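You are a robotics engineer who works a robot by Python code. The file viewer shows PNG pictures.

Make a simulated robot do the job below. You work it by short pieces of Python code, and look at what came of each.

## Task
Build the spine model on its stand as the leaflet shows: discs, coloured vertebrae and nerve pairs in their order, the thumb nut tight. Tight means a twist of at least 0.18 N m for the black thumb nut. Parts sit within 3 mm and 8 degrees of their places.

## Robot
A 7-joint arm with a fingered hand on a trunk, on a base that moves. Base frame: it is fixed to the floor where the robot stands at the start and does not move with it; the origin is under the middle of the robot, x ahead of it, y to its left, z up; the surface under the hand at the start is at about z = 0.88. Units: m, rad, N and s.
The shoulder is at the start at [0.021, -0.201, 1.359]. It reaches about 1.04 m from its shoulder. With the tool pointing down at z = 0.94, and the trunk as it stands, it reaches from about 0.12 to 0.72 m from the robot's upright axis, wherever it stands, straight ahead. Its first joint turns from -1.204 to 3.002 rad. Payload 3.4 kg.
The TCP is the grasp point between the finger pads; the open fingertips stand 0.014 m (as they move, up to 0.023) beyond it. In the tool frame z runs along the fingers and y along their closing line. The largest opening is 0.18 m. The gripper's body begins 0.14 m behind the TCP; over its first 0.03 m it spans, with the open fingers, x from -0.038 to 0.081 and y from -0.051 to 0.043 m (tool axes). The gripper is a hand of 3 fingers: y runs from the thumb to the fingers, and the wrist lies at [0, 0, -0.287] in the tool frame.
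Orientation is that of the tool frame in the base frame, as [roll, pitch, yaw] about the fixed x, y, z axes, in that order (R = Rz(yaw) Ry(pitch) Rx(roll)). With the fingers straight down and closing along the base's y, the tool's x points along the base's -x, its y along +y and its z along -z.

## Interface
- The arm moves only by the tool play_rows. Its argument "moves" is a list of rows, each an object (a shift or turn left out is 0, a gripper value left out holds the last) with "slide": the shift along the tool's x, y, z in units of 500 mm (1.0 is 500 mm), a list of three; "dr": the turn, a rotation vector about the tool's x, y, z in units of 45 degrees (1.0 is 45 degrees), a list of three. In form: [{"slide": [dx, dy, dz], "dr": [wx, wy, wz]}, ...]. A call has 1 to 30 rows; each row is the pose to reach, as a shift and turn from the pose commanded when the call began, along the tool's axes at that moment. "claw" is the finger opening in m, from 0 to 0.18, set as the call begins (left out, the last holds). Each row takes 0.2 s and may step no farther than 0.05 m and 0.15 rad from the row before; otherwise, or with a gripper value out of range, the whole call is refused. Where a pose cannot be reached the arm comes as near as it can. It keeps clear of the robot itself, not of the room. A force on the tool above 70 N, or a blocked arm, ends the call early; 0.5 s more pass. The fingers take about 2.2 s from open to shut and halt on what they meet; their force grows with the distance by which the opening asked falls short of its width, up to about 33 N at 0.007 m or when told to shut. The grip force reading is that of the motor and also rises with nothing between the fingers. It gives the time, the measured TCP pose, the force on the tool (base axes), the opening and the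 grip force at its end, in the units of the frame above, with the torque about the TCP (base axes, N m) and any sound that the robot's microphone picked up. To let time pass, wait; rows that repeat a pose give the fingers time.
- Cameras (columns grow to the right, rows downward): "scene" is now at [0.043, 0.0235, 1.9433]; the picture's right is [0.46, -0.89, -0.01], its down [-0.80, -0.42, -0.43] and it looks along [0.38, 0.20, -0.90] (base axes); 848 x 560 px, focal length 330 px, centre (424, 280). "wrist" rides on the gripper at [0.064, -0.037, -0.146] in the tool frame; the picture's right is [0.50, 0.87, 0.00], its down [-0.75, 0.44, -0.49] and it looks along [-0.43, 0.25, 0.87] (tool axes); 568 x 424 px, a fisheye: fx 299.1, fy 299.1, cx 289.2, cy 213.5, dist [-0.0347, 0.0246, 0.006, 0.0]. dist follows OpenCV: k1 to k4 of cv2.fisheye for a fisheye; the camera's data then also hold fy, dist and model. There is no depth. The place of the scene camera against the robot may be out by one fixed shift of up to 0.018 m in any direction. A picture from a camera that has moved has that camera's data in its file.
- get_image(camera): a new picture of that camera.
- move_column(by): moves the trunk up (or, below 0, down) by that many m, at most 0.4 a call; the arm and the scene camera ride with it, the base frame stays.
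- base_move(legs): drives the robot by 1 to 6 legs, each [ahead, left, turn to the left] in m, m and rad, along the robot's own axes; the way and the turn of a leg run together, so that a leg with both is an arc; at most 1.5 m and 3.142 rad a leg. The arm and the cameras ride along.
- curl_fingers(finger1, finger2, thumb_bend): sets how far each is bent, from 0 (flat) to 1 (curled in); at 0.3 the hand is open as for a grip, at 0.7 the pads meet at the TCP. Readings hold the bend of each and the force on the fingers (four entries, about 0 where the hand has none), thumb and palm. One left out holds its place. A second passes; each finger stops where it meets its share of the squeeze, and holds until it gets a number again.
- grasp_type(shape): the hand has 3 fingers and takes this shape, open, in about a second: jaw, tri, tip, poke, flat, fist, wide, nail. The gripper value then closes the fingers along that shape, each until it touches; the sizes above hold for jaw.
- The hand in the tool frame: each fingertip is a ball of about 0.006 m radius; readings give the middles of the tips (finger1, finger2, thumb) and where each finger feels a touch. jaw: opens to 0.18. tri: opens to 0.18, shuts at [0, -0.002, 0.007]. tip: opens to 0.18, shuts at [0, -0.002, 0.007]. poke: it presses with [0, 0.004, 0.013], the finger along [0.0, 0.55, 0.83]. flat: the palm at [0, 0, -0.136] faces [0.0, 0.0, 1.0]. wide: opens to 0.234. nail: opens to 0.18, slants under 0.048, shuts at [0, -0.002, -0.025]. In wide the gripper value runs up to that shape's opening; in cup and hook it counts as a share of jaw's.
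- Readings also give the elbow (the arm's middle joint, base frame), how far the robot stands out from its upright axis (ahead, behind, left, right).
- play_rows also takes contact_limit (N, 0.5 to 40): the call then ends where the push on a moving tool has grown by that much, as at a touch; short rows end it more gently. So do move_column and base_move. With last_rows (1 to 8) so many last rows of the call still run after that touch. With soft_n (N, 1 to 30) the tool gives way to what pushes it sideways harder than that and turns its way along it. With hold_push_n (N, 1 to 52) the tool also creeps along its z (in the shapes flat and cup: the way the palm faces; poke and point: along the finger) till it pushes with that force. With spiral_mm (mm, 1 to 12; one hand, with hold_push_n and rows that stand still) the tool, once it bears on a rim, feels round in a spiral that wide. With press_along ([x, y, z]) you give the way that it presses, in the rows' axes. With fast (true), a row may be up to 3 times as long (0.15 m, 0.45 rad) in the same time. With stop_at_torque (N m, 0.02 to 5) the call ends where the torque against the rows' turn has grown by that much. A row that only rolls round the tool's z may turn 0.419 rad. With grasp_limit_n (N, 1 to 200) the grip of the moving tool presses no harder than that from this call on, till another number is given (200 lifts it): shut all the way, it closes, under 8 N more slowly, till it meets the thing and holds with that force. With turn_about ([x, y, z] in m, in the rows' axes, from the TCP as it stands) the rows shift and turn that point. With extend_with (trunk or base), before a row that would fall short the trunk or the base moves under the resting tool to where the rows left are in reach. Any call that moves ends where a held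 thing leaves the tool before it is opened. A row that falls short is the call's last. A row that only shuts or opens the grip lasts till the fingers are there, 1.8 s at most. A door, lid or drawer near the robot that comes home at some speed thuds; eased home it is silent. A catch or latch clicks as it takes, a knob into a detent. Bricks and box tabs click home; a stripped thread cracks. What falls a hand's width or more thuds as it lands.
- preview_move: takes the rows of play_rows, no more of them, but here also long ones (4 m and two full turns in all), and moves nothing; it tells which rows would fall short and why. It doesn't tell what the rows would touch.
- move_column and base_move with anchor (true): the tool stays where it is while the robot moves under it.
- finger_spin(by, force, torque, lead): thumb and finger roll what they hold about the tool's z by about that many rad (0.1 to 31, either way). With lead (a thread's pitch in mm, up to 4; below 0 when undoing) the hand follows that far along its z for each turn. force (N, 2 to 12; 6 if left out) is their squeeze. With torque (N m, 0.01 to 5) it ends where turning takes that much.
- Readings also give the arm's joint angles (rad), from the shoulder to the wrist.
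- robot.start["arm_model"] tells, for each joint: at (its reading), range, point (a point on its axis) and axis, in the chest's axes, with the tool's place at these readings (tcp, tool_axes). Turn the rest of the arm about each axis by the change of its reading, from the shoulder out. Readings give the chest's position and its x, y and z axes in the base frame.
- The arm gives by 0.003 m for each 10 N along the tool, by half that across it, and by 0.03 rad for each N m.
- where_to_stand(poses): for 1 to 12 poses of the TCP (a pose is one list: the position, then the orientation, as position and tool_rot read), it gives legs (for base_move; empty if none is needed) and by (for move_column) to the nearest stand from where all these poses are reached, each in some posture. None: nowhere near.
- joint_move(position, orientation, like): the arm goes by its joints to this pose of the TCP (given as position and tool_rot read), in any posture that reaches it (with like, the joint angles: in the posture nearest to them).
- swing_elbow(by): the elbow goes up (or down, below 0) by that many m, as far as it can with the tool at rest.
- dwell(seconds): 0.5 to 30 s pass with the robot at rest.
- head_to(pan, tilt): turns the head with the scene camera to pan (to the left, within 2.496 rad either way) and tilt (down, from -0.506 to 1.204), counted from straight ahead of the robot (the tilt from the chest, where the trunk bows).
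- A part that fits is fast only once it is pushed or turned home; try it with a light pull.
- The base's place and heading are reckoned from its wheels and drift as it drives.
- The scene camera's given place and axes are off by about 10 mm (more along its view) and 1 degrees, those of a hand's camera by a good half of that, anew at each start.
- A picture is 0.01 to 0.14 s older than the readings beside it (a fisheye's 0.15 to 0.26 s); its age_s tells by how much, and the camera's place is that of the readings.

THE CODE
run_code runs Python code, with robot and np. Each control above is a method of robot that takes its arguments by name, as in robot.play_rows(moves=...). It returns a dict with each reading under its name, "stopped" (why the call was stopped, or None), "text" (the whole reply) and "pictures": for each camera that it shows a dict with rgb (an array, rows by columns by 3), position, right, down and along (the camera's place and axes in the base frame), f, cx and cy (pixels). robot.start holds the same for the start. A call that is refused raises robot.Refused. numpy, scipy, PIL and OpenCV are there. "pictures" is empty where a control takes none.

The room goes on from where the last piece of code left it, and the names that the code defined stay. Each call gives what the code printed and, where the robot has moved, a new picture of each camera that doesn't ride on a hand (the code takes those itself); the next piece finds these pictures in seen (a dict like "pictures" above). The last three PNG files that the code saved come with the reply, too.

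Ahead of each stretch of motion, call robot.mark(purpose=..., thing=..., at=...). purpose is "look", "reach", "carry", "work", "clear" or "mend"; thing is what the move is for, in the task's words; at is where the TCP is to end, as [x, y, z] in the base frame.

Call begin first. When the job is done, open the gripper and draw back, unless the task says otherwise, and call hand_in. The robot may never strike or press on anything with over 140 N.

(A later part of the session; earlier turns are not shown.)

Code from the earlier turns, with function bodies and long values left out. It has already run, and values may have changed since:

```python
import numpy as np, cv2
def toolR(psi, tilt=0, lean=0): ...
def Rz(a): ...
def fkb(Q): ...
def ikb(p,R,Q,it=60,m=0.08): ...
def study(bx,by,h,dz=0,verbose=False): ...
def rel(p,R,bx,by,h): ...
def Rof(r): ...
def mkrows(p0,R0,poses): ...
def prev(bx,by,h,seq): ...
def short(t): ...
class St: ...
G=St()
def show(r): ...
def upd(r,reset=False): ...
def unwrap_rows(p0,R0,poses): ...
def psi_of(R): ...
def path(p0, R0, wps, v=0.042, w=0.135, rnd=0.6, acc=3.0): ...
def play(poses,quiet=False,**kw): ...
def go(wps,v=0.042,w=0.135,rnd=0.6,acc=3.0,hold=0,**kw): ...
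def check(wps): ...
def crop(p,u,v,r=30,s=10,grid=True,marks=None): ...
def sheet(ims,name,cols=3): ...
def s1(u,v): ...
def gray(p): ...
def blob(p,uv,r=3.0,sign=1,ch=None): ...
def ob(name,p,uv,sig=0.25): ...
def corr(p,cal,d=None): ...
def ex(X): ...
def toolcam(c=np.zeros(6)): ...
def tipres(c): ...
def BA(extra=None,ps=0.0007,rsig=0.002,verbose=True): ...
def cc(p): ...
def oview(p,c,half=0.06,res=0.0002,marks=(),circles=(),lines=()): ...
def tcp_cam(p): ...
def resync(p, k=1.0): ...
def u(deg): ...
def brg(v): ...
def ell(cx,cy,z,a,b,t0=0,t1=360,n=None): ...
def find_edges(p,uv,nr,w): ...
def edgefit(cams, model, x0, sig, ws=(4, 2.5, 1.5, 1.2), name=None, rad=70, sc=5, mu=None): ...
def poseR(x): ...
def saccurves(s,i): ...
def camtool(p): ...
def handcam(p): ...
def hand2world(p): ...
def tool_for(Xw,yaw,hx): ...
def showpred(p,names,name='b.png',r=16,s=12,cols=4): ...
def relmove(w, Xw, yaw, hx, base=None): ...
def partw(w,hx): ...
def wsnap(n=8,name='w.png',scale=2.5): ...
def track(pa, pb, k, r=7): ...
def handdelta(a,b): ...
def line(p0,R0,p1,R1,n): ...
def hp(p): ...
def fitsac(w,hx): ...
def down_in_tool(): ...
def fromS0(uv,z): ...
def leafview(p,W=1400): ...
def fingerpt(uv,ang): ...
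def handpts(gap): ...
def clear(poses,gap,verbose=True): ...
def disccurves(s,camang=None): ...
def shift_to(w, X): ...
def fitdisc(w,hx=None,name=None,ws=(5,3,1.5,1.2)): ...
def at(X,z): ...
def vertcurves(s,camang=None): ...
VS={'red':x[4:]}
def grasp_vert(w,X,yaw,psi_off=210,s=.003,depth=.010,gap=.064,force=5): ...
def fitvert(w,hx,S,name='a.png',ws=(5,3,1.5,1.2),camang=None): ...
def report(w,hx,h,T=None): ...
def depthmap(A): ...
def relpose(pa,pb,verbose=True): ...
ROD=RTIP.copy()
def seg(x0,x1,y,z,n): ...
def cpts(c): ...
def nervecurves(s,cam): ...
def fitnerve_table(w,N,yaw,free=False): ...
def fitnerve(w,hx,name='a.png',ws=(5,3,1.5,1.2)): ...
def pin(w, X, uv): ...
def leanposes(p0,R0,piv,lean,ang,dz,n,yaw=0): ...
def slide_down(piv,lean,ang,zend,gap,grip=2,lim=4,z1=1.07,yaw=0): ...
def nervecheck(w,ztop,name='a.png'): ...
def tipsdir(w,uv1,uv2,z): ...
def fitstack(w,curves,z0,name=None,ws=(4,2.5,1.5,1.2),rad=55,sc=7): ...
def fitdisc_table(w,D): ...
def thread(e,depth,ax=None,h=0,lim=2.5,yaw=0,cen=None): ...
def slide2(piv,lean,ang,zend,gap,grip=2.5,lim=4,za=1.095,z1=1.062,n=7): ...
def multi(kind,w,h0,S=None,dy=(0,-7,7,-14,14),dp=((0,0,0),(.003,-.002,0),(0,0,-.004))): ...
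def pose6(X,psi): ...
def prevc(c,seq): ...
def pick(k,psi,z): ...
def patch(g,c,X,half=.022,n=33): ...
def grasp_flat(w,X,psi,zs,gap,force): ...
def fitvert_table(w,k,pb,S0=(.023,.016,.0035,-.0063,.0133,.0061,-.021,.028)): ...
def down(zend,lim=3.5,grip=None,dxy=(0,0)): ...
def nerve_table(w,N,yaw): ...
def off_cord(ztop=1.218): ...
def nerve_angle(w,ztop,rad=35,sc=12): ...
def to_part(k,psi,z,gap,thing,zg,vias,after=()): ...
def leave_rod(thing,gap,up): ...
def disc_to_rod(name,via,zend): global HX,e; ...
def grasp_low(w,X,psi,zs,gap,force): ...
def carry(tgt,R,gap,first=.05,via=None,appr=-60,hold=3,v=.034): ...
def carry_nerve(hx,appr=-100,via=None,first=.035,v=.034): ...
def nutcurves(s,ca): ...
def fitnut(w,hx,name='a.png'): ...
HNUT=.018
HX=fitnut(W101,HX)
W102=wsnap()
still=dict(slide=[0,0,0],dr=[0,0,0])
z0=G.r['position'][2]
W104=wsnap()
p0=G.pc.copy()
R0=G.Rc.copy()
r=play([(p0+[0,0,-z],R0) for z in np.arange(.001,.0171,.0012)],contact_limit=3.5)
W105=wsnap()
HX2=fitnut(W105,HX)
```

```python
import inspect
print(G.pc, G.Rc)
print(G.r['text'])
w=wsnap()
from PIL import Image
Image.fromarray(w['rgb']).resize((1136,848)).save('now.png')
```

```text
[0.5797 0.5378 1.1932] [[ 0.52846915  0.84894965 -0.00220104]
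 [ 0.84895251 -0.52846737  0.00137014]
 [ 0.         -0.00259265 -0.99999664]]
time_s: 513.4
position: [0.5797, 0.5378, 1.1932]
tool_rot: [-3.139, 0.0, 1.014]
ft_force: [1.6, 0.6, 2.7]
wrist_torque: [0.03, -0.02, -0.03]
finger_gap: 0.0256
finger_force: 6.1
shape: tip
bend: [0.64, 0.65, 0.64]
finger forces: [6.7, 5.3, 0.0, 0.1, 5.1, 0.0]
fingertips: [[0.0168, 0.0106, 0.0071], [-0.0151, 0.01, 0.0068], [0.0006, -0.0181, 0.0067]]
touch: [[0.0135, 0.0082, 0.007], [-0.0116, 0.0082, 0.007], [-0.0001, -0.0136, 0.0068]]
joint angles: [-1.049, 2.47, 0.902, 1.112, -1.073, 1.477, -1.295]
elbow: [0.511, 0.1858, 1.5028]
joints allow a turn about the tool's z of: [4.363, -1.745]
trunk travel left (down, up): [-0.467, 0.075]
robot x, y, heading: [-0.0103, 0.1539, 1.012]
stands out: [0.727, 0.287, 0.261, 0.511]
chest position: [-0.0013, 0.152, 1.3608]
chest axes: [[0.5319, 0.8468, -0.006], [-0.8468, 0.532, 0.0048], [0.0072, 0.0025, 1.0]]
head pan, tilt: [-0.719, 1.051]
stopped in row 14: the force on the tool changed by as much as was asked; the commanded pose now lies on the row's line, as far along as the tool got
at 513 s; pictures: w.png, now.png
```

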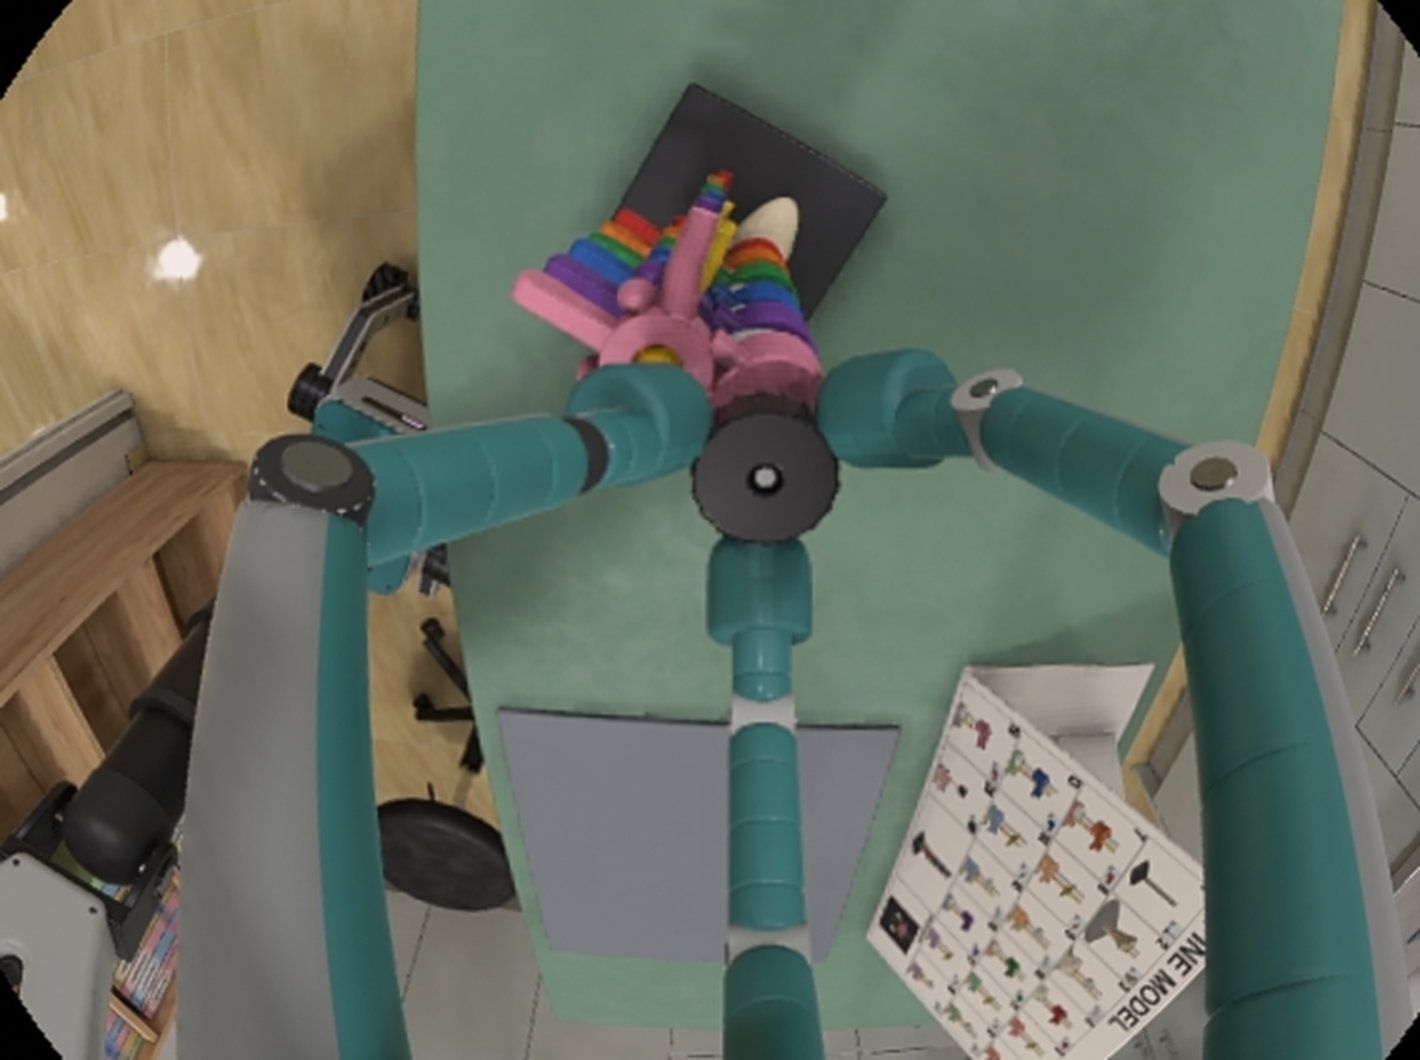

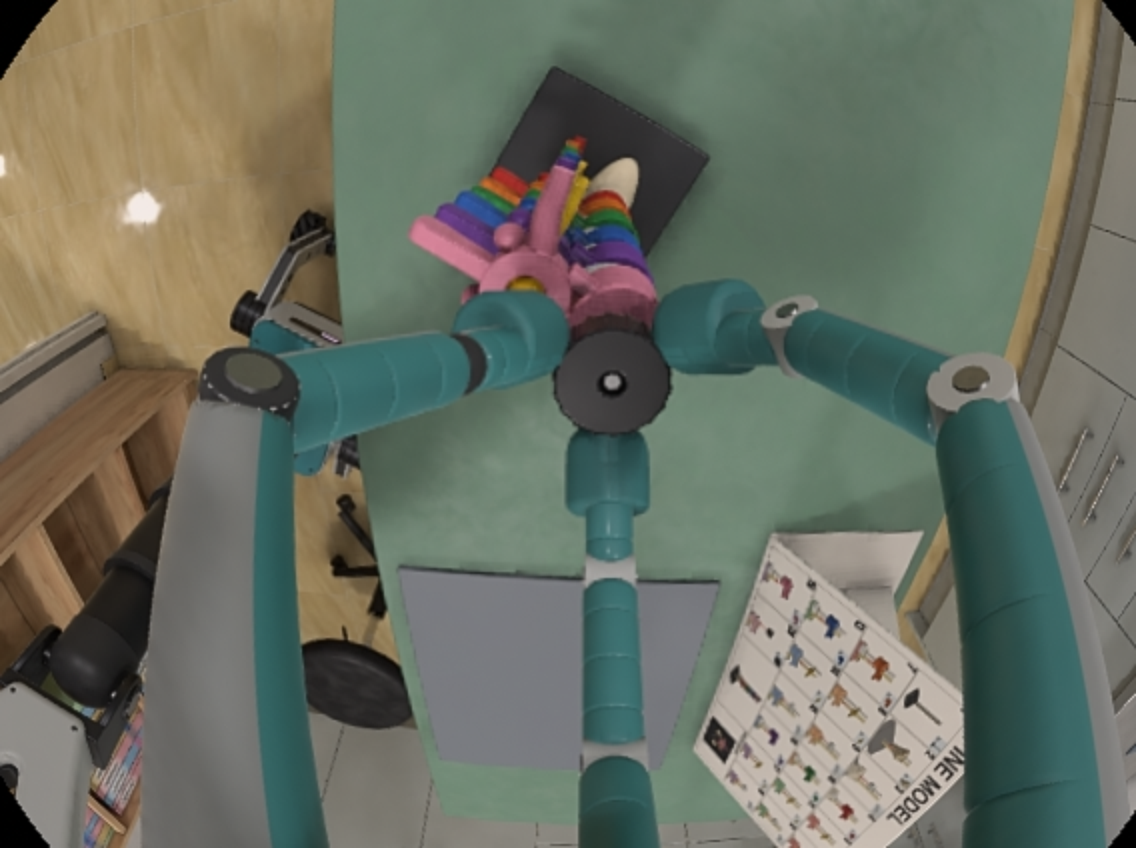

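```python
robot.mark(purpose='work',thing='thumb nut',at=[0.5797,0.5378,1.190])
r=robot.finger_spin(by=12.6,force=6,torque=0.23,lead=1.0); upd(r,True); print(r['text'])
W106=wsnap()
def zoomnut(w,name='z.png',c=(306,185),rad=60,sc=8):
    im=Image.fromarray(w['rgb']).crop((c[0]-rad,c[1]-rad,c[0]+rad,c[1]+rad)).resize((2*rad*sc,2*rad*sc),Image.LANCZOS)
    return im
A=zoomnut(w,sc=6);B=zoomnut(W106,sc=6)
S=Image.new('RGB',(A.width*2,A.height));S.paste(A,(0,0));S.paste(B,(A.width,0));S.save('z.png')
```

```text
time_s: 567.8
position: [0.5797, 0.5379, 1.1903]
tool_rot: [-3.14, -0.028, 2.858]
ft_force: [-0.4, 0.7, 0.6]
wrist_torque: [0.0, 0.03, -0.03]
finger_gap: 0.0271
finger_force: 6.4
shape: tip
bend: [0.64, 0.65, 0.64]
finger forces: [5.4, 5.0, 0.0, 0.0, 4.8, 0.0]
fingertips: [[0.0168, 0.0106, 0.0071], [-0.0158, 0.0092, 0.0069], [-0.0008, -0.0191, 0.0071]]
touch: [[0.0132, 0.0069, 0.0072], [-0.0113, 0.0071, 0.0066], [0.0002, -0.014, 0.0069]]
joint angles: [-0.918, 2.562, 0.562, 1.121, -0.785, 1.346, 3.028]
elbow: [0.4847, 0.1957, 1.5387]
trunk travel left (down, up): [-0.467, 0.076]
robot x, y, heading: [-0.0103, 0.1539, 1.012]
stands out: [0.699, 0.286, 0.261, 0.487]
chest position: [-0.0023, 0.152, 1.3601]
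chest axes: [[0.5319, 0.8468, -0.0066], [-0.8468, 0.5319, 0.0045], [0.0074, 0.0032, 1.0]]
head pan, tilt: [-0.719, 1.051]
fingers rolled: 7.784
strokes: 9
stopped: the arm has no room for the strokes
at 568 s; pictures: scene, w.png, z.png
```

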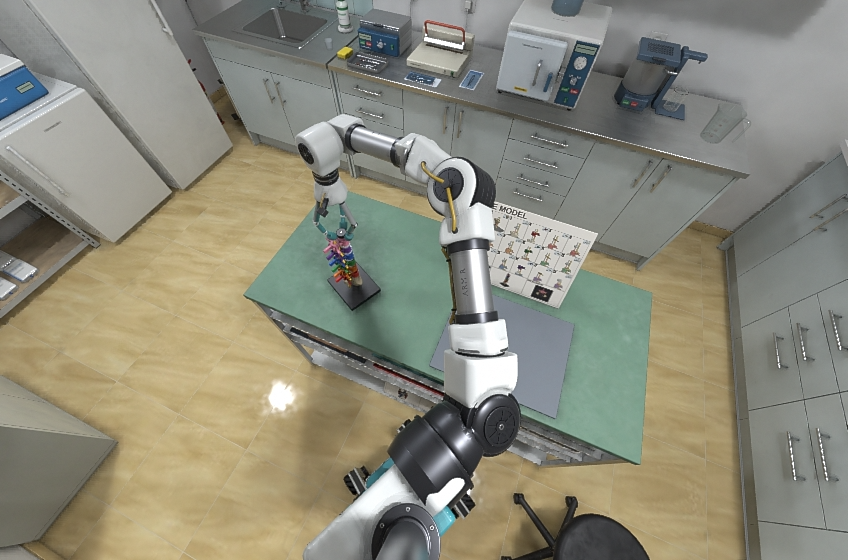

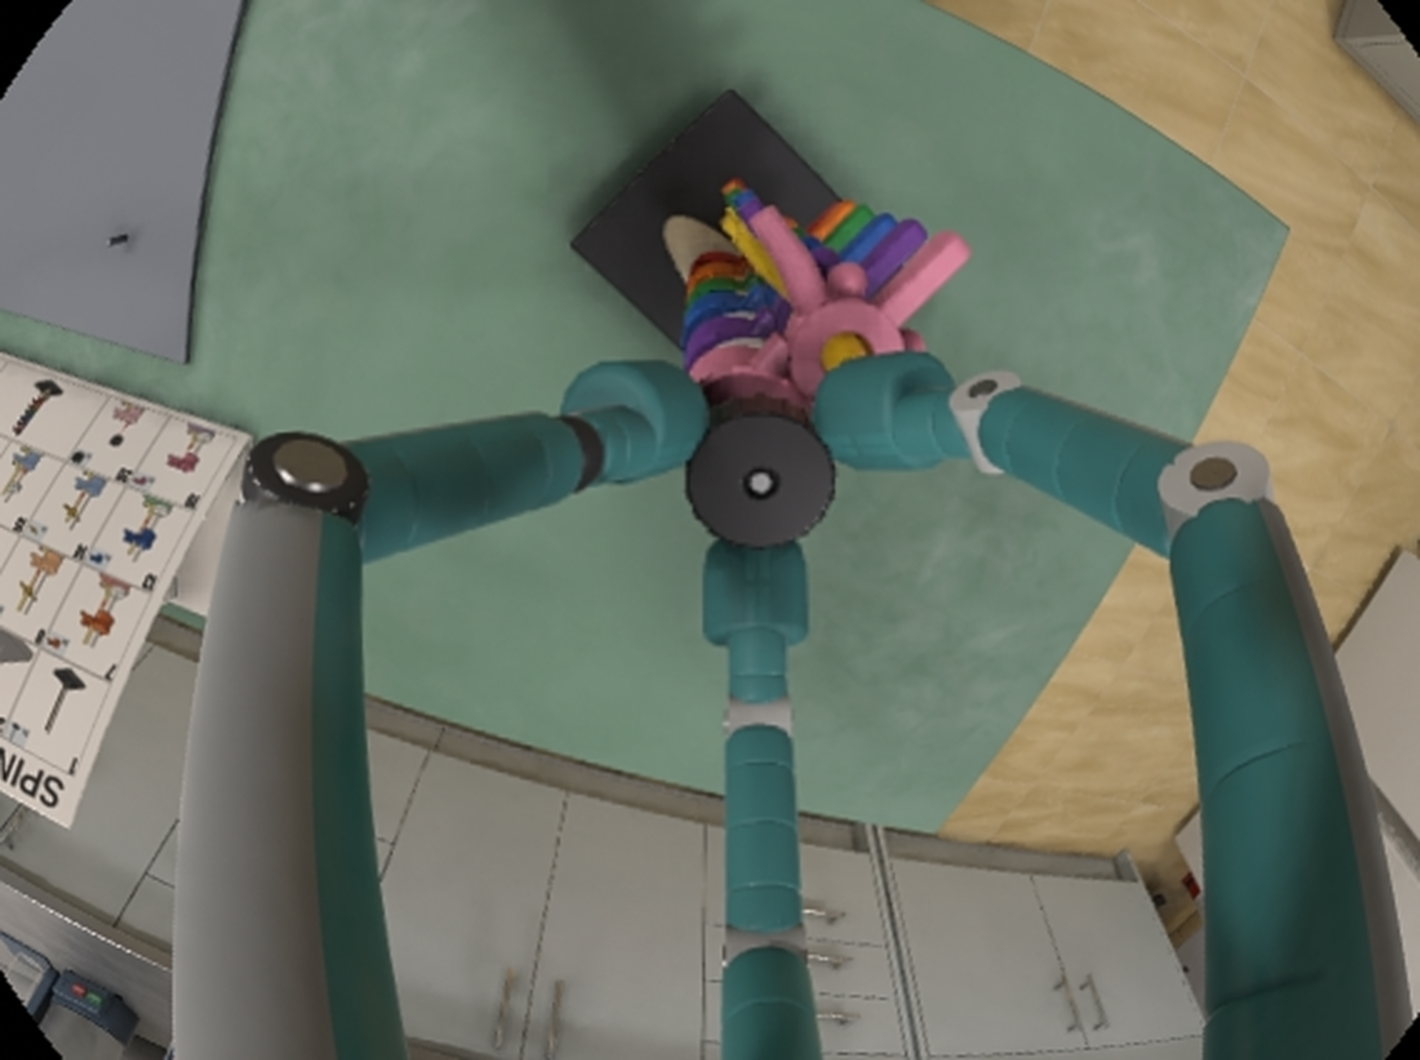

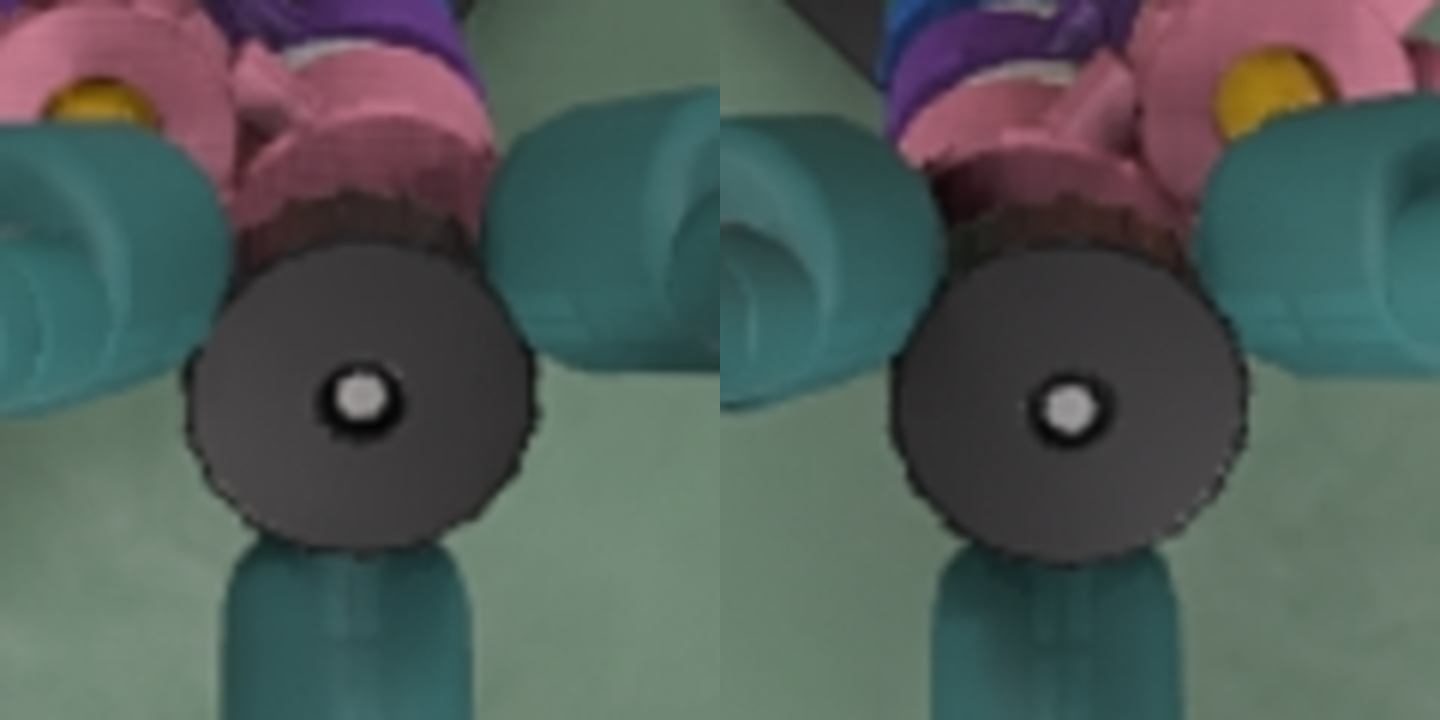

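```python
hx2=fitnut(W106,HX,name='a.png')
hx1=fitnut(w,HX,name='b.png')
report(w,hx1,HNUT);report(W106,hx2,HNUT)
print(robot.start['arm_model'])
```

```text
nut [-0.75 -1.17 -1.26] [0.3 0. ] [0.0154 0.0133] [(np.float64(0.7), 0.24)] hole [-0.75 -1.18] [(np.float64(0.94), 0.18)]
nut [ 0.12 -1.7  -1.56] [ 0.  -0.1] [0.0151 0.0124] [(np.float64(0.64), 0.29)] hole [ 0.26 -1.59] [(np.float64(0.86), 0.22)]
offset [ -0.2   -2.44 -17.  ] axis [ 0.    -0.001  1.   ] yaw 58.0 hand-cmd [-0.3 -2.6  1. ]
offset [  2.24   1.07 -20.67] axis [ 0.028 -0.005  1.   ] yaw 163.8 hand-cmd [ 3.1 -0.9 -0.1]
{'at': [-0.32882, 2.11132, 0.22026, 1.7188, -1.08559, 1.35787, 1.81863], 'range': [[-1.15192, 2.96706], [-0.40143, 2.56563], [-2.56563, 2.56563], [0.03491, 2.51327], [-2.86234, 2.86234], [-2.00713, 2.00713], [-3.00197, 3.00197]], 'point': [[0.0174, -0.1183, 0.0013], [0.0174, -0.1932, 0.0017], [0.0364, -0.2919, 0.0585], [0.1126, -0.5185, 0.1867], [0.2303, -0.5182, 0.1781], [0.4434, -0.3968, 0.1272], [0.4438, -0.3973, 0.0722]], 'axis': [[0.0, -1.0, 0.0057], [-0.947, 0.0019, 0.3211], [0.1652, -0.8546, 0.4923], [0.0618, 0.5071, 0.8597], [0.9492, 0.2364, -0.2077], [-0.2441, 0.9697, -0.0119], [0.0064, -0.0107, -0.9999]], 'slides': [False, False, False, False, False, False, False], 'tcp': [0.4453, -0.3998, -0.16], 'tool_axes': [[-1.0, 0.0012, -0.0064], [0.0013, 0.9999, -0.0107], [0.0064, -0.0107, -0.9999]]}
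at 568 s; pictures: a.png, b.png
```

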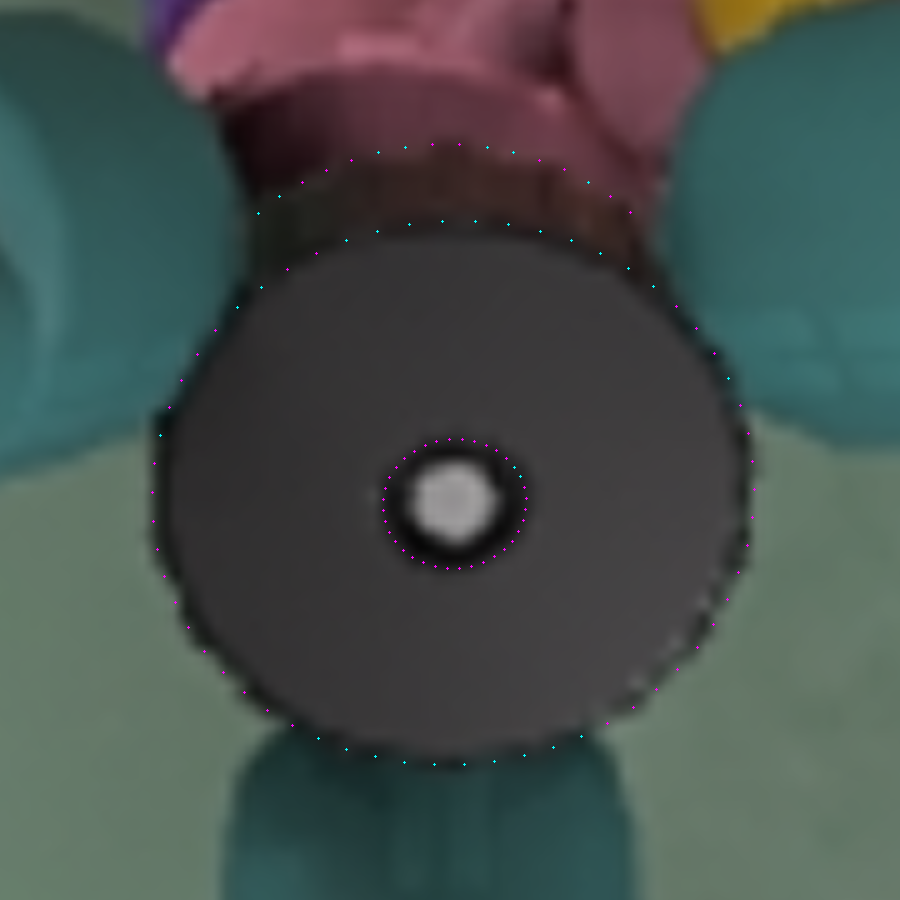

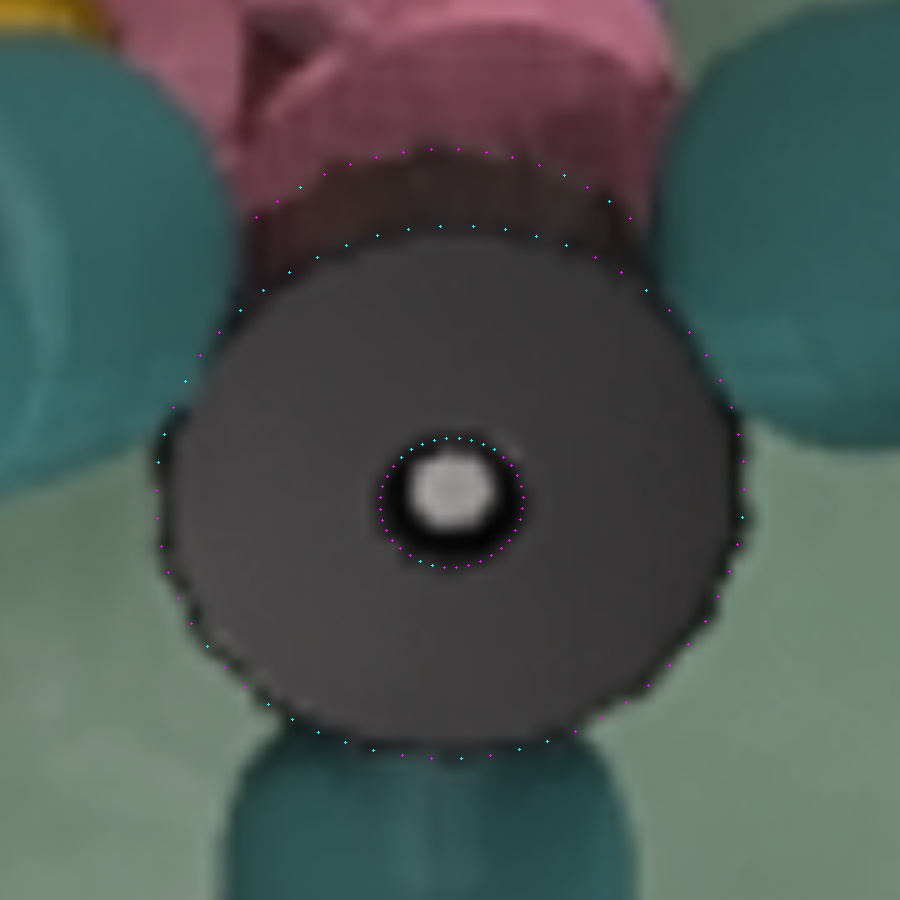

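```python
NP=np.array([0.5797,0.5378,1.1915])
def ramp(total,vmax,acc=3):
    N=int(np.ceil(abs(total)/vmax+acc-1));i=np.arange(N)+.5
    sp=np.minimum(1,np.minimum(i,N-i)/(acc-1));return np.cumsum(sp)/sp.sum()*total
psi0=163.8
poses=[(G.pc,G.Rc),((G.pc+NP)/2,G.Rc),(NP,toolR(psi0+4))]+[(NP,toolR(psi0+4+s)) for s in ramp(286,22.5)]
print(len(poses),robot.preview_move(moves=unwrap_rows(G.pc,G.Rc,poses))['text'])
print(VS['pink'])
```

```text
18 every row is in reach
fingertips at the last pose, as now bent (base frame): [[0.59, 0.556, 1.185], [0.591, 0.523, 1.185], [0.562, 0.537, 1.185]]
[ 0.01903963  0.01492293  0.00351777 -0.00645497  0.0134181   0.00621121
 -0.021       0.02813091]
at 568 s; pictures: scene
```

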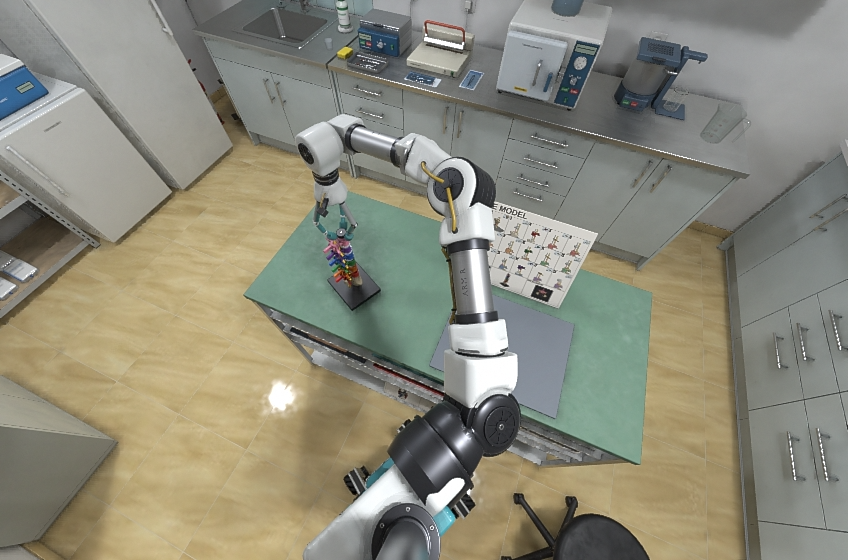

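```python
seenv=set()
for r in G.log:
    if r.get('shape')=='tip':
        k=round(r['finger_gap'],3)
        if k not in seenv: seenv.add(k);print(k,r['fingertips'])
```

```text
0.179 [[0.0831, 0.0482, 0.007], [-0.0828, 0.0478, 0.0067], [-0.0001, -0.0959, 0.0067]]
0.045 [[0.0257, 0.0139, 0.0068], [-0.0253, 0.0138, 0.0083], [0.0004, -0.029, 0.0074]]
0.043 [[0.0239, 0.0136, 0.0069], [-0.0243, 0.0135, 0.0076], [0.0003, -0.0285, 0.0065]]
0.026 [[0.0168, 0.0106, 0.0071], [-0.0167, 0.0092, 0.0072], [0.0006, -0.0181, 0.0067]]
0.027 [[0.0168, 0.0106, 0.0071], [-0.0158, 0.0092, 0.0069], [-0.0008, -0.0191, 0.0071]]
at 568 s; pictures: none, as the robot has not moved
```

```python
robot.mark(purpose='work',thing='thumb nut',at=list(NP))
r=play(poses,claw=0.039)
r=play([(G.pc,G.Rc)]*2,claw=0.0,grasp_limit_n=7)
print(r['text'])
W107=wsnap(name=None);zoomnut(W107,rad=110,sc=5).save('z.png')
```

```text
t 572.8 p [0.5811, 0.5374, 1.1921] psi 93.4 z [-4.6e-03  7.0e-04 -1.0e+00] F [1.4, 0.5, -0.6] T [0.01, 0.0, -0.05] gap 0.0372 0.1 stop None
t 574.2 p [0.5799, 0.5381, 1.1911] psi 93.3 z [-4.6e-03  7.0e-04 -1.0e+00] F [-1.1, 0.0, -0.6] T [-0.01, 0.01, 0.05] gap 0.026 7.0 stop None
time_s: 574.2
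position: [0.5799, 0.5381, 1.1911]
tool_rot: [-3.137, -0.001, 1.628]
ft_force: [-1.1, 0.0, -0.6]
mean force: [-0.74, 0.01, -0.06]
wrist_torque: [-0.01, 0.01, 0.05]
finger_gap: 0.026
finger_force: 7.0
shape: tip
bend: [0.64, 0.65, 0.64]
finger forces: [6.1, 6.0, 0.0, 0.1, 7.9, 0.0]
fingertips: [[0.0175, 0.0087, 0.006], [-0.0162, 0.0088, 0.0068], [-0.0003, -0.0176, 0.0068]]
touch: [[0.0135, 0.0076, 0.0075], [-0.0128, 0.0073, 0.0071], [0.0005, -0.0145, 0.0069]]
joint angles: [-1.08, 2.456, 0.965, 1.103, -1.117, 1.503, -1.902]
elbow: [0.5119, 0.1844, 1.4919]
joints allow a turn about the tool's z of: [4.887, -1.047]
trunk travel left (down, up): [-0.467, 0.076]
robot x, y, heading: [-0.0103, 0.1539, 1.012]
stands out: [0.712, 0.287, 0.261, 0.513]
chest position: [-0.0031, 0.1523, 1.3612]
chest axes: [[0.5319, 0.8468, -0.0063], [-0.8467, 0.532, 0.0045], [0.0071, 0.0029, 1.0]]
head pan, tilt: [-0.719, 1.051]
at 574 s; pictures: scene, z.png
```

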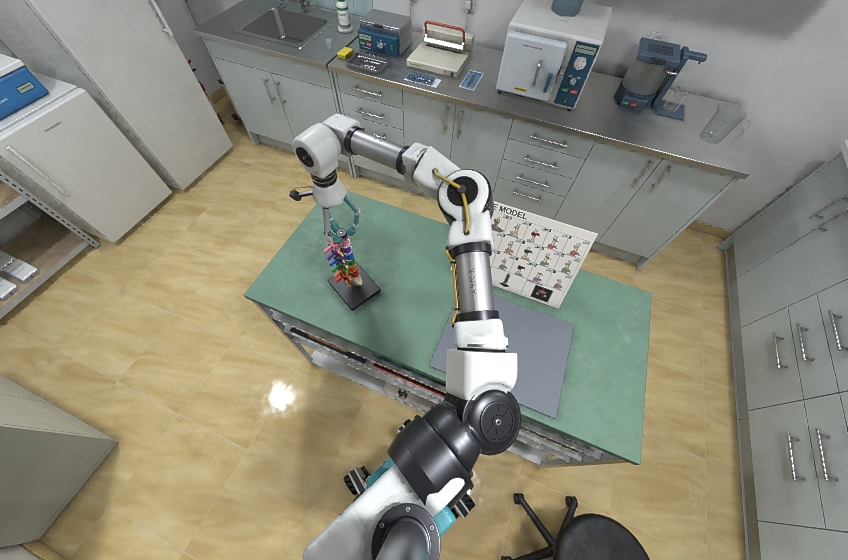

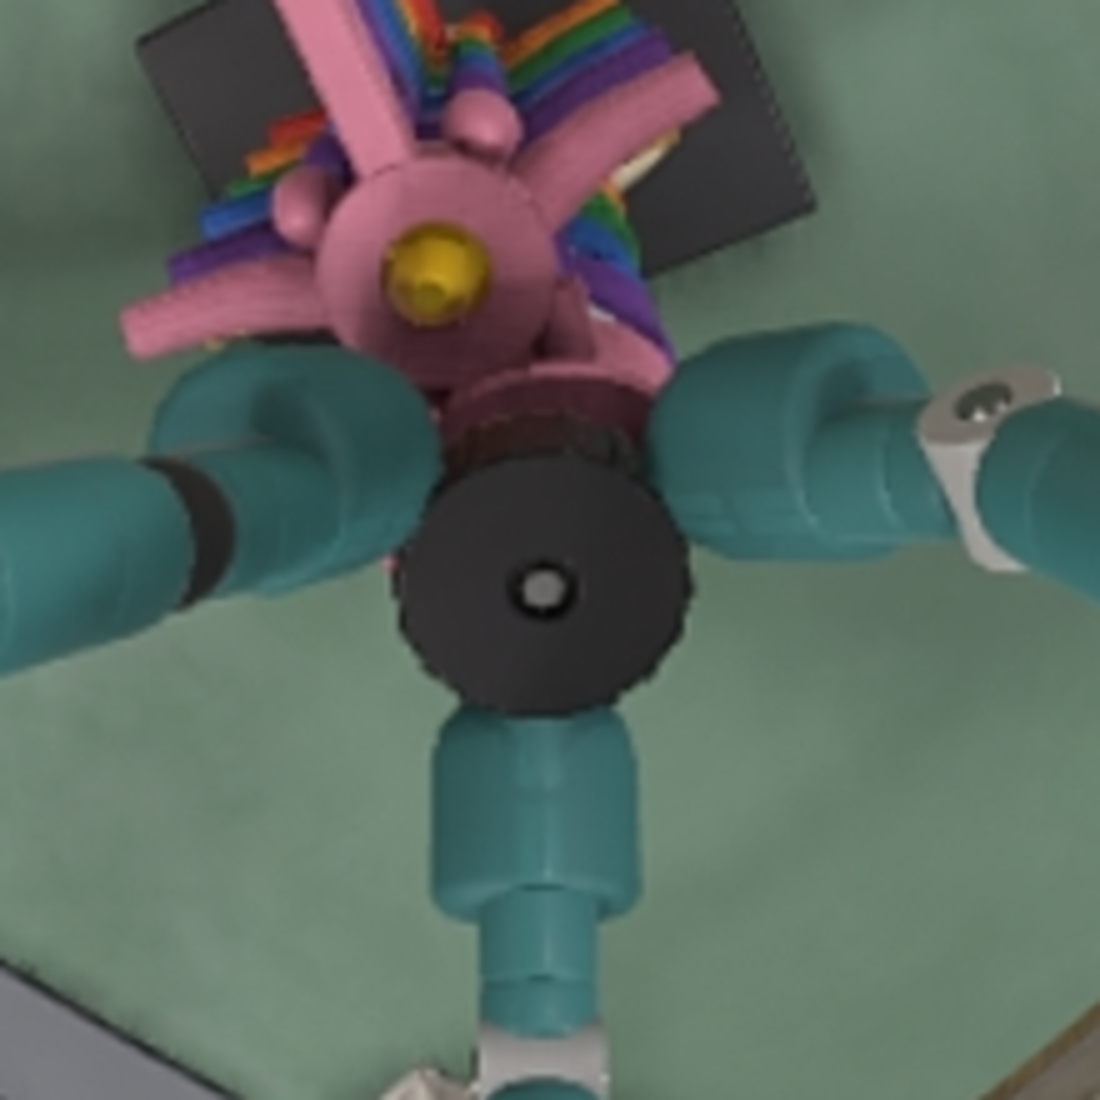

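```python
def stroke(psi0,deg,vmax=8.5,tq=0.15,p0=None):
    p0=G.pc.copy() if p0 is None else p0
    ps=[(p0-np.array([0,0,.00115*s/360]),toolR(psi0-s)) for s in ramp(deg,vmax,2)]
    assert len(ps)<=30,len(ps)
    return play(ps,stop_at_torque=tq)
r=stroke(453.8,244)
print(r['text'])
W108=wsnap(name=None);zoomnut(W108,rad=150,sc=4).save('z.png')
```

```text
t 580.8 p [0.5797, 0.5386, 1.1912] psi 209.0 z [-0.003   0.0013 -1.    ] F [-0.5, 0.2, 0.2] T [-0.05, -0.06, 0.05] gap 0.0244 7.1 stop None
time_s: 580.8
position: [0.5797, 0.5386, 1.1912]
tool_rot: [3.139, -0.002, -2.636]
ft_force: [-0.5, 0.2, 0.2]
wrist_torque: [-0.05, -0.06, 0.05]
finger_gap: 0.0244
finger_force: 7.1
shape: tip
bend: [0.64, 0.65, 0.65]
finger forces: [6.7, 6.3, 0.0, 0.1, 7.5, 0.0]
fingertips: [[0.0175, 0.0087, 0.006], [-0.0162, 0.0088, 0.0068], [-0.0006, -0.0179, 0.0081]]
touch: [[0.0134, 0.0083, 0.0069], [-0.0133, 0.0069, 0.007], [0.0005, -0.0138, 0.0074]]
joint angles: [-0.915, 2.562, 0.578, 1.134, -0.822, 1.344, 2.264]
elbow: [0.4872, 0.1928, 1.5394]
joints allow a turn about the tool's z of: [0.698, -5.236]
trunk travel left (down, up): [-0.467, 0.076]
robot x, y, heading: [-0.0103, 0.1539, 1.012]
stands out: [0.712, 0.287, 0.261, 0.486]
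chest position: [-0.0038, 0.1522, 1.3606]
chest axes: [[0.532, 0.8467, -0.0064], [-0.8467, 0.532, 0.0046], [0.0073, 0.003, 1.0]]
head pan, tilt: [-0.719, 1.051]
at 581 s; pictures: scene, z.png
```

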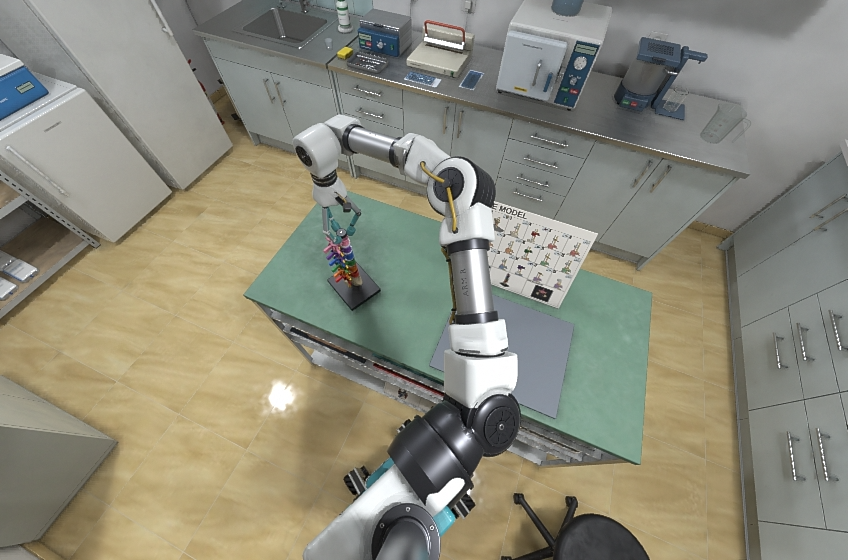

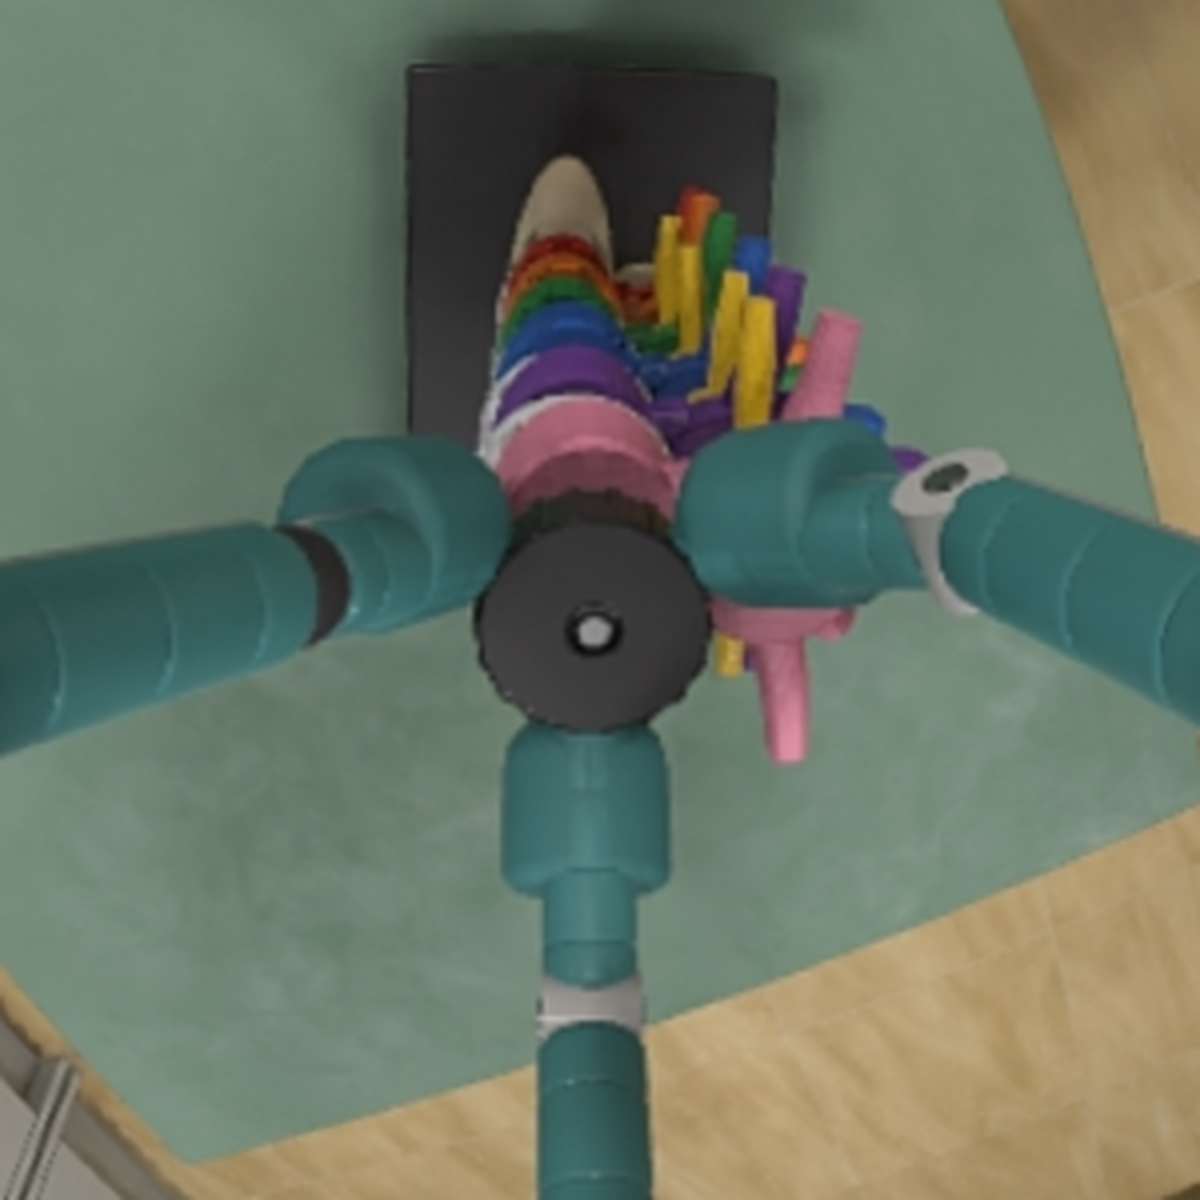

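```python
def back(psi_from,psi_to=453.8,z=None):
    p=G.pc.copy()
    if z is not None: p[2]=z
    p[:2]=NP[:2]
    ps=[(G.pc,G.Rc),(p,toolR(psi_from))]+[(p,toolR(psi_from+s)) for s in ramp(psi_to-psi_from,22.5)]
    r=play(ps,claw=0.039)
    if r['stopped']: return r
    return play([(G.pc,G.Rc)]*2,claw=0.0,grasp_limit_n=7)
robot.mark(purpose='work',thing='thumb nut',at=[0.5797,0.5378,1.1900])
r=back(209.8)
if not r['stopped']:
    r=stroke(453.8,244)
print(r['text'])
W109=wsnap(name=None);zoomnut(W109,rad=150,sc=4).save('z.png')
```

```text
t 585.2 p [0.5793, 0.5382, 1.1915] psi 93.3 z [-5.e-04 -2.e-03 -1.e+00] F [-0.5, 0.7, -0.4] T [-0.02, 0.03, 0.03] gap 0.0371 0.1 stop None
t 586.4 p [0.5806, 0.5367, 1.1916] psi 93.0 z [-0.0015 -0.0011 -1.    ] F [-1.0, 0.2, 0.1] T [0.0, 0.04, 0.01] gap 0.0249 4.7 stop None
t 593.0 p [0.5819, 0.5385, 1.1899] psi 209.1 z [ 8.0e-04 -1.4e-03 -1.0e+00] F [1.0, -0.8, -0.3] T [-0.01, 0.0, 0.02] gap 0.0255 7.8 stop None
time_s: 593.0
position: [0.5819, 0.5385, 1.1899]
tool_rot: [-3.14, 0.0, -2.633]
ft_force: [1.0, -0.8, -0.3]
wrist_torque: [-0.01, 0.0, 0.02]
finger_gap: 0.0255
finger_force: 7.8
shape: tip
bend: [0.64, 0.65, 0.64]
finger forces: [6.6, 6.1, 0.0, 0.1, 7.3, 0.0]
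fingertips: [[0.0159, 0.0103, 0.0072], [-0.0162, 0.0103, 0.0063], [0.0006, -0.0175, 0.0072]]
touch: [[0.0119, 0.0091, 0.0063], [-0.0122, 0.0079, 0.0074], [-0.0003, -0.0143, 0.0073]]
joint angles: [-0.915, 2.564, 0.578, 1.136, -0.826, 1.34, 2.264]
elbow: [0.4859, 0.1947, 1.5422]
joints allow a turn about the tool's z of: [0.698, -5.236]
trunk travel left (down, up): [-0.467, 0.076]
robot x, y, heading: [-0.0103, 0.1539, 1.012]
stands out: [0.711, 0.286, 0.261, 0.486]
chest position: [-0.002, 0.1515, 1.3598]
chest axes: [[0.532, 0.8467, -0.0062], [-0.8467, 0.532, 0.0051], [0.0076, 0.0026, 1.0]]
head pan, tilt: [-0.719, 1.051]
at 593 s; pictures: scene, z.png
```

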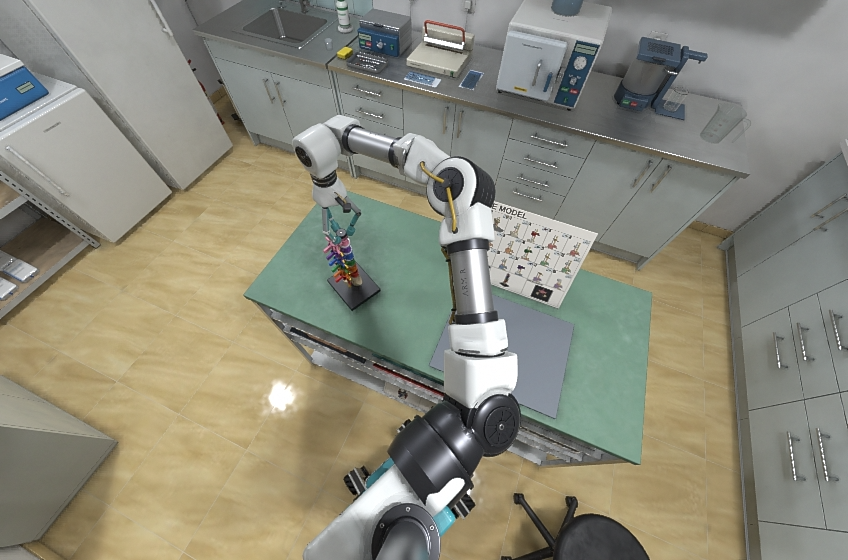

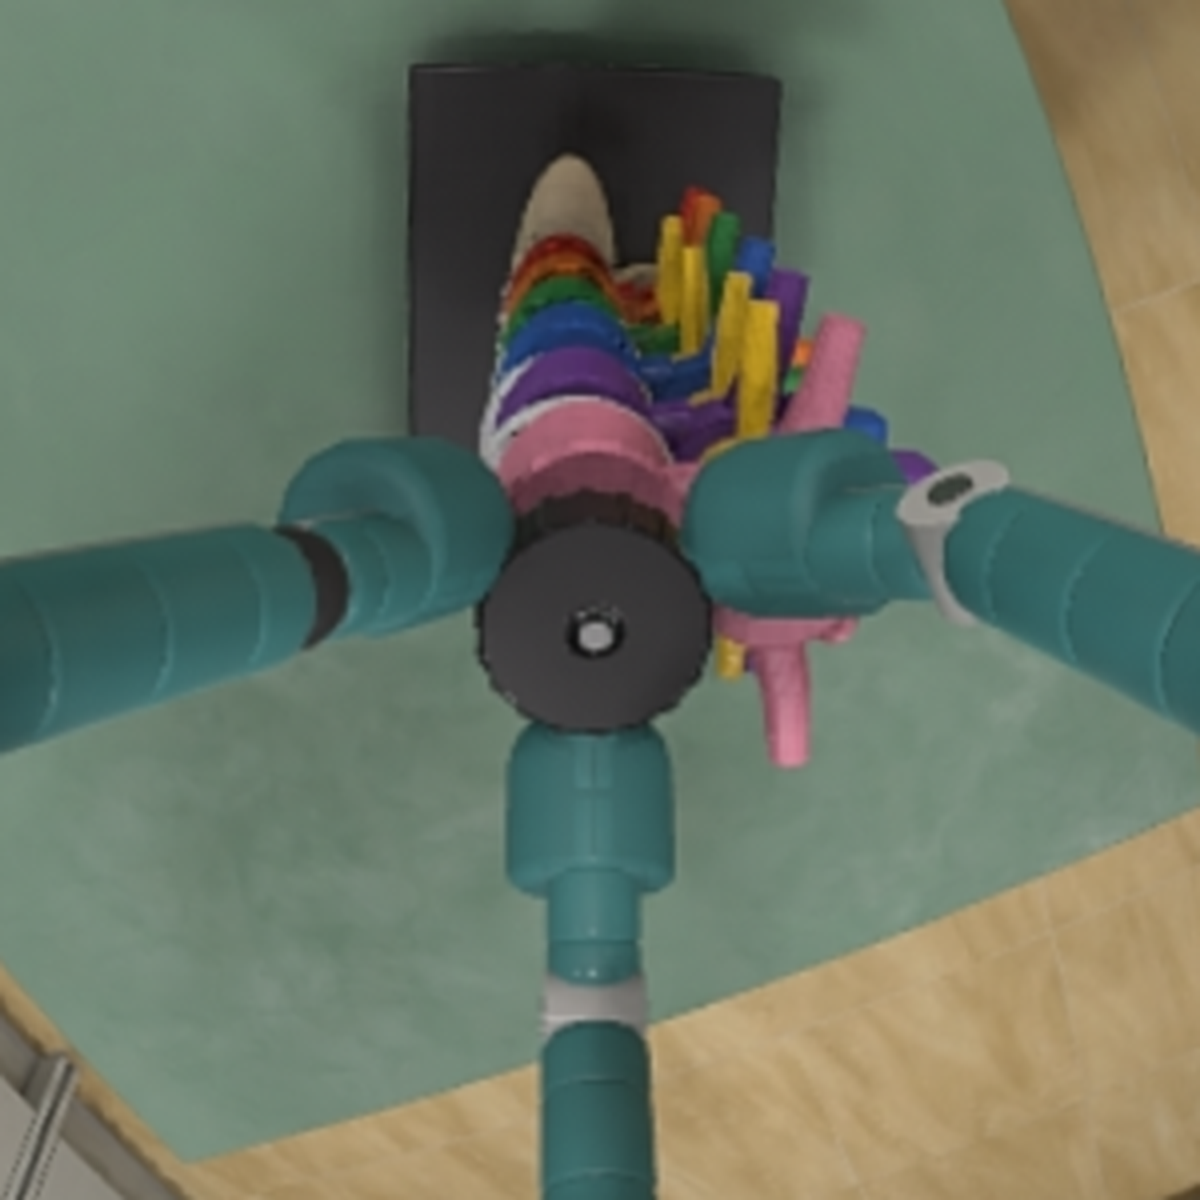

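```python
robot.mark(purpose='work',thing='thumb nut',at=[0.5797,0.5378,1.1890])
r=back(209.8)
if not r['stopped']:
    r=stroke(453.8,244)
print(r['text'])
W110=wsnap(name=None);zoomnut(W110,rad=150,sc=4).save('z.png')
```

```text
t 597.5 p [0.5815, 0.5381, 1.1907] psi 93.2 z [ 5.e-04 -2.e-03 -1.e+00] F [-0.1, -1.3, 0.2] T [0.0, 0.03, -0.02] gap 0.0375 0.1 stop None
t 598.9 p [0.5789, 0.5377, 1.1894] psi 93.0 z [-4.e-04 -4.e-03 -1.e+00] F [0.0, -0.1, 0.7] T [0.01, -0.01, -0.01] gap 0.0251 7.1 stop None
t 605.5 p [0.5817, 0.5382, 1.1895] psi 209.2 z [-3.4e-03 -1.0e-04 -1.0e+00] F [1.6, 0.0, 0.4] T [-0.01, 0.04, 0.01] gap 0.0259 6.9 stop None
time_s: 605.5
position: [0.5817, 0.5382, 1.1895]
tool_rot: [3.14, -0.003, -2.632]
ft_force: [1.6, 0.0, 0.4]
wrist_torque: [-0.01, 0.04, 0.01]
finger_gap: 0.0259
finger_force: 6.9
shape: tip
bend: [0.64, 0.65, 0.64]
finger forces: [6.9, 6.1, 0.0, 0.1, 7.0, 0.0]
fingertips: [[0.0172, 0.0091, 0.0072], [-0.0158, 0.0083, 0.0068], [0.0004, -0.0173, 0.0068]]
touch: [[0.0125, 0.0074, 0.0072], [-0.0122, 0.0062, 0.0068], [0.0003, -0.0149, 0.007]]
joint angles: [-0.922, 2.56, 0.581, 1.136, -0.827, 1.34, 2.264]
elbow: [0.4831, 0.1954, 1.5412]
joints allow a turn about the tool's z of: [0.698, -5.236]
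trunk travel left (down, up): [-0.467, 0.076]
robot x, y, heading: [-0.0103, 0.1539, 1.012]
stands out: [0.712, 0.287, 0.261, 0.487]
chest position: [-0.002, 0.1531, 1.3615]
chest axes: [[0.532, 0.8467, -0.0064], [-0.8467, 0.532, 0.0046], [0.0073, 0.003, 1.0]]
head pan, tilt: [-0.719, 1.051]
at 606 s; pictures: scene, z.png
```

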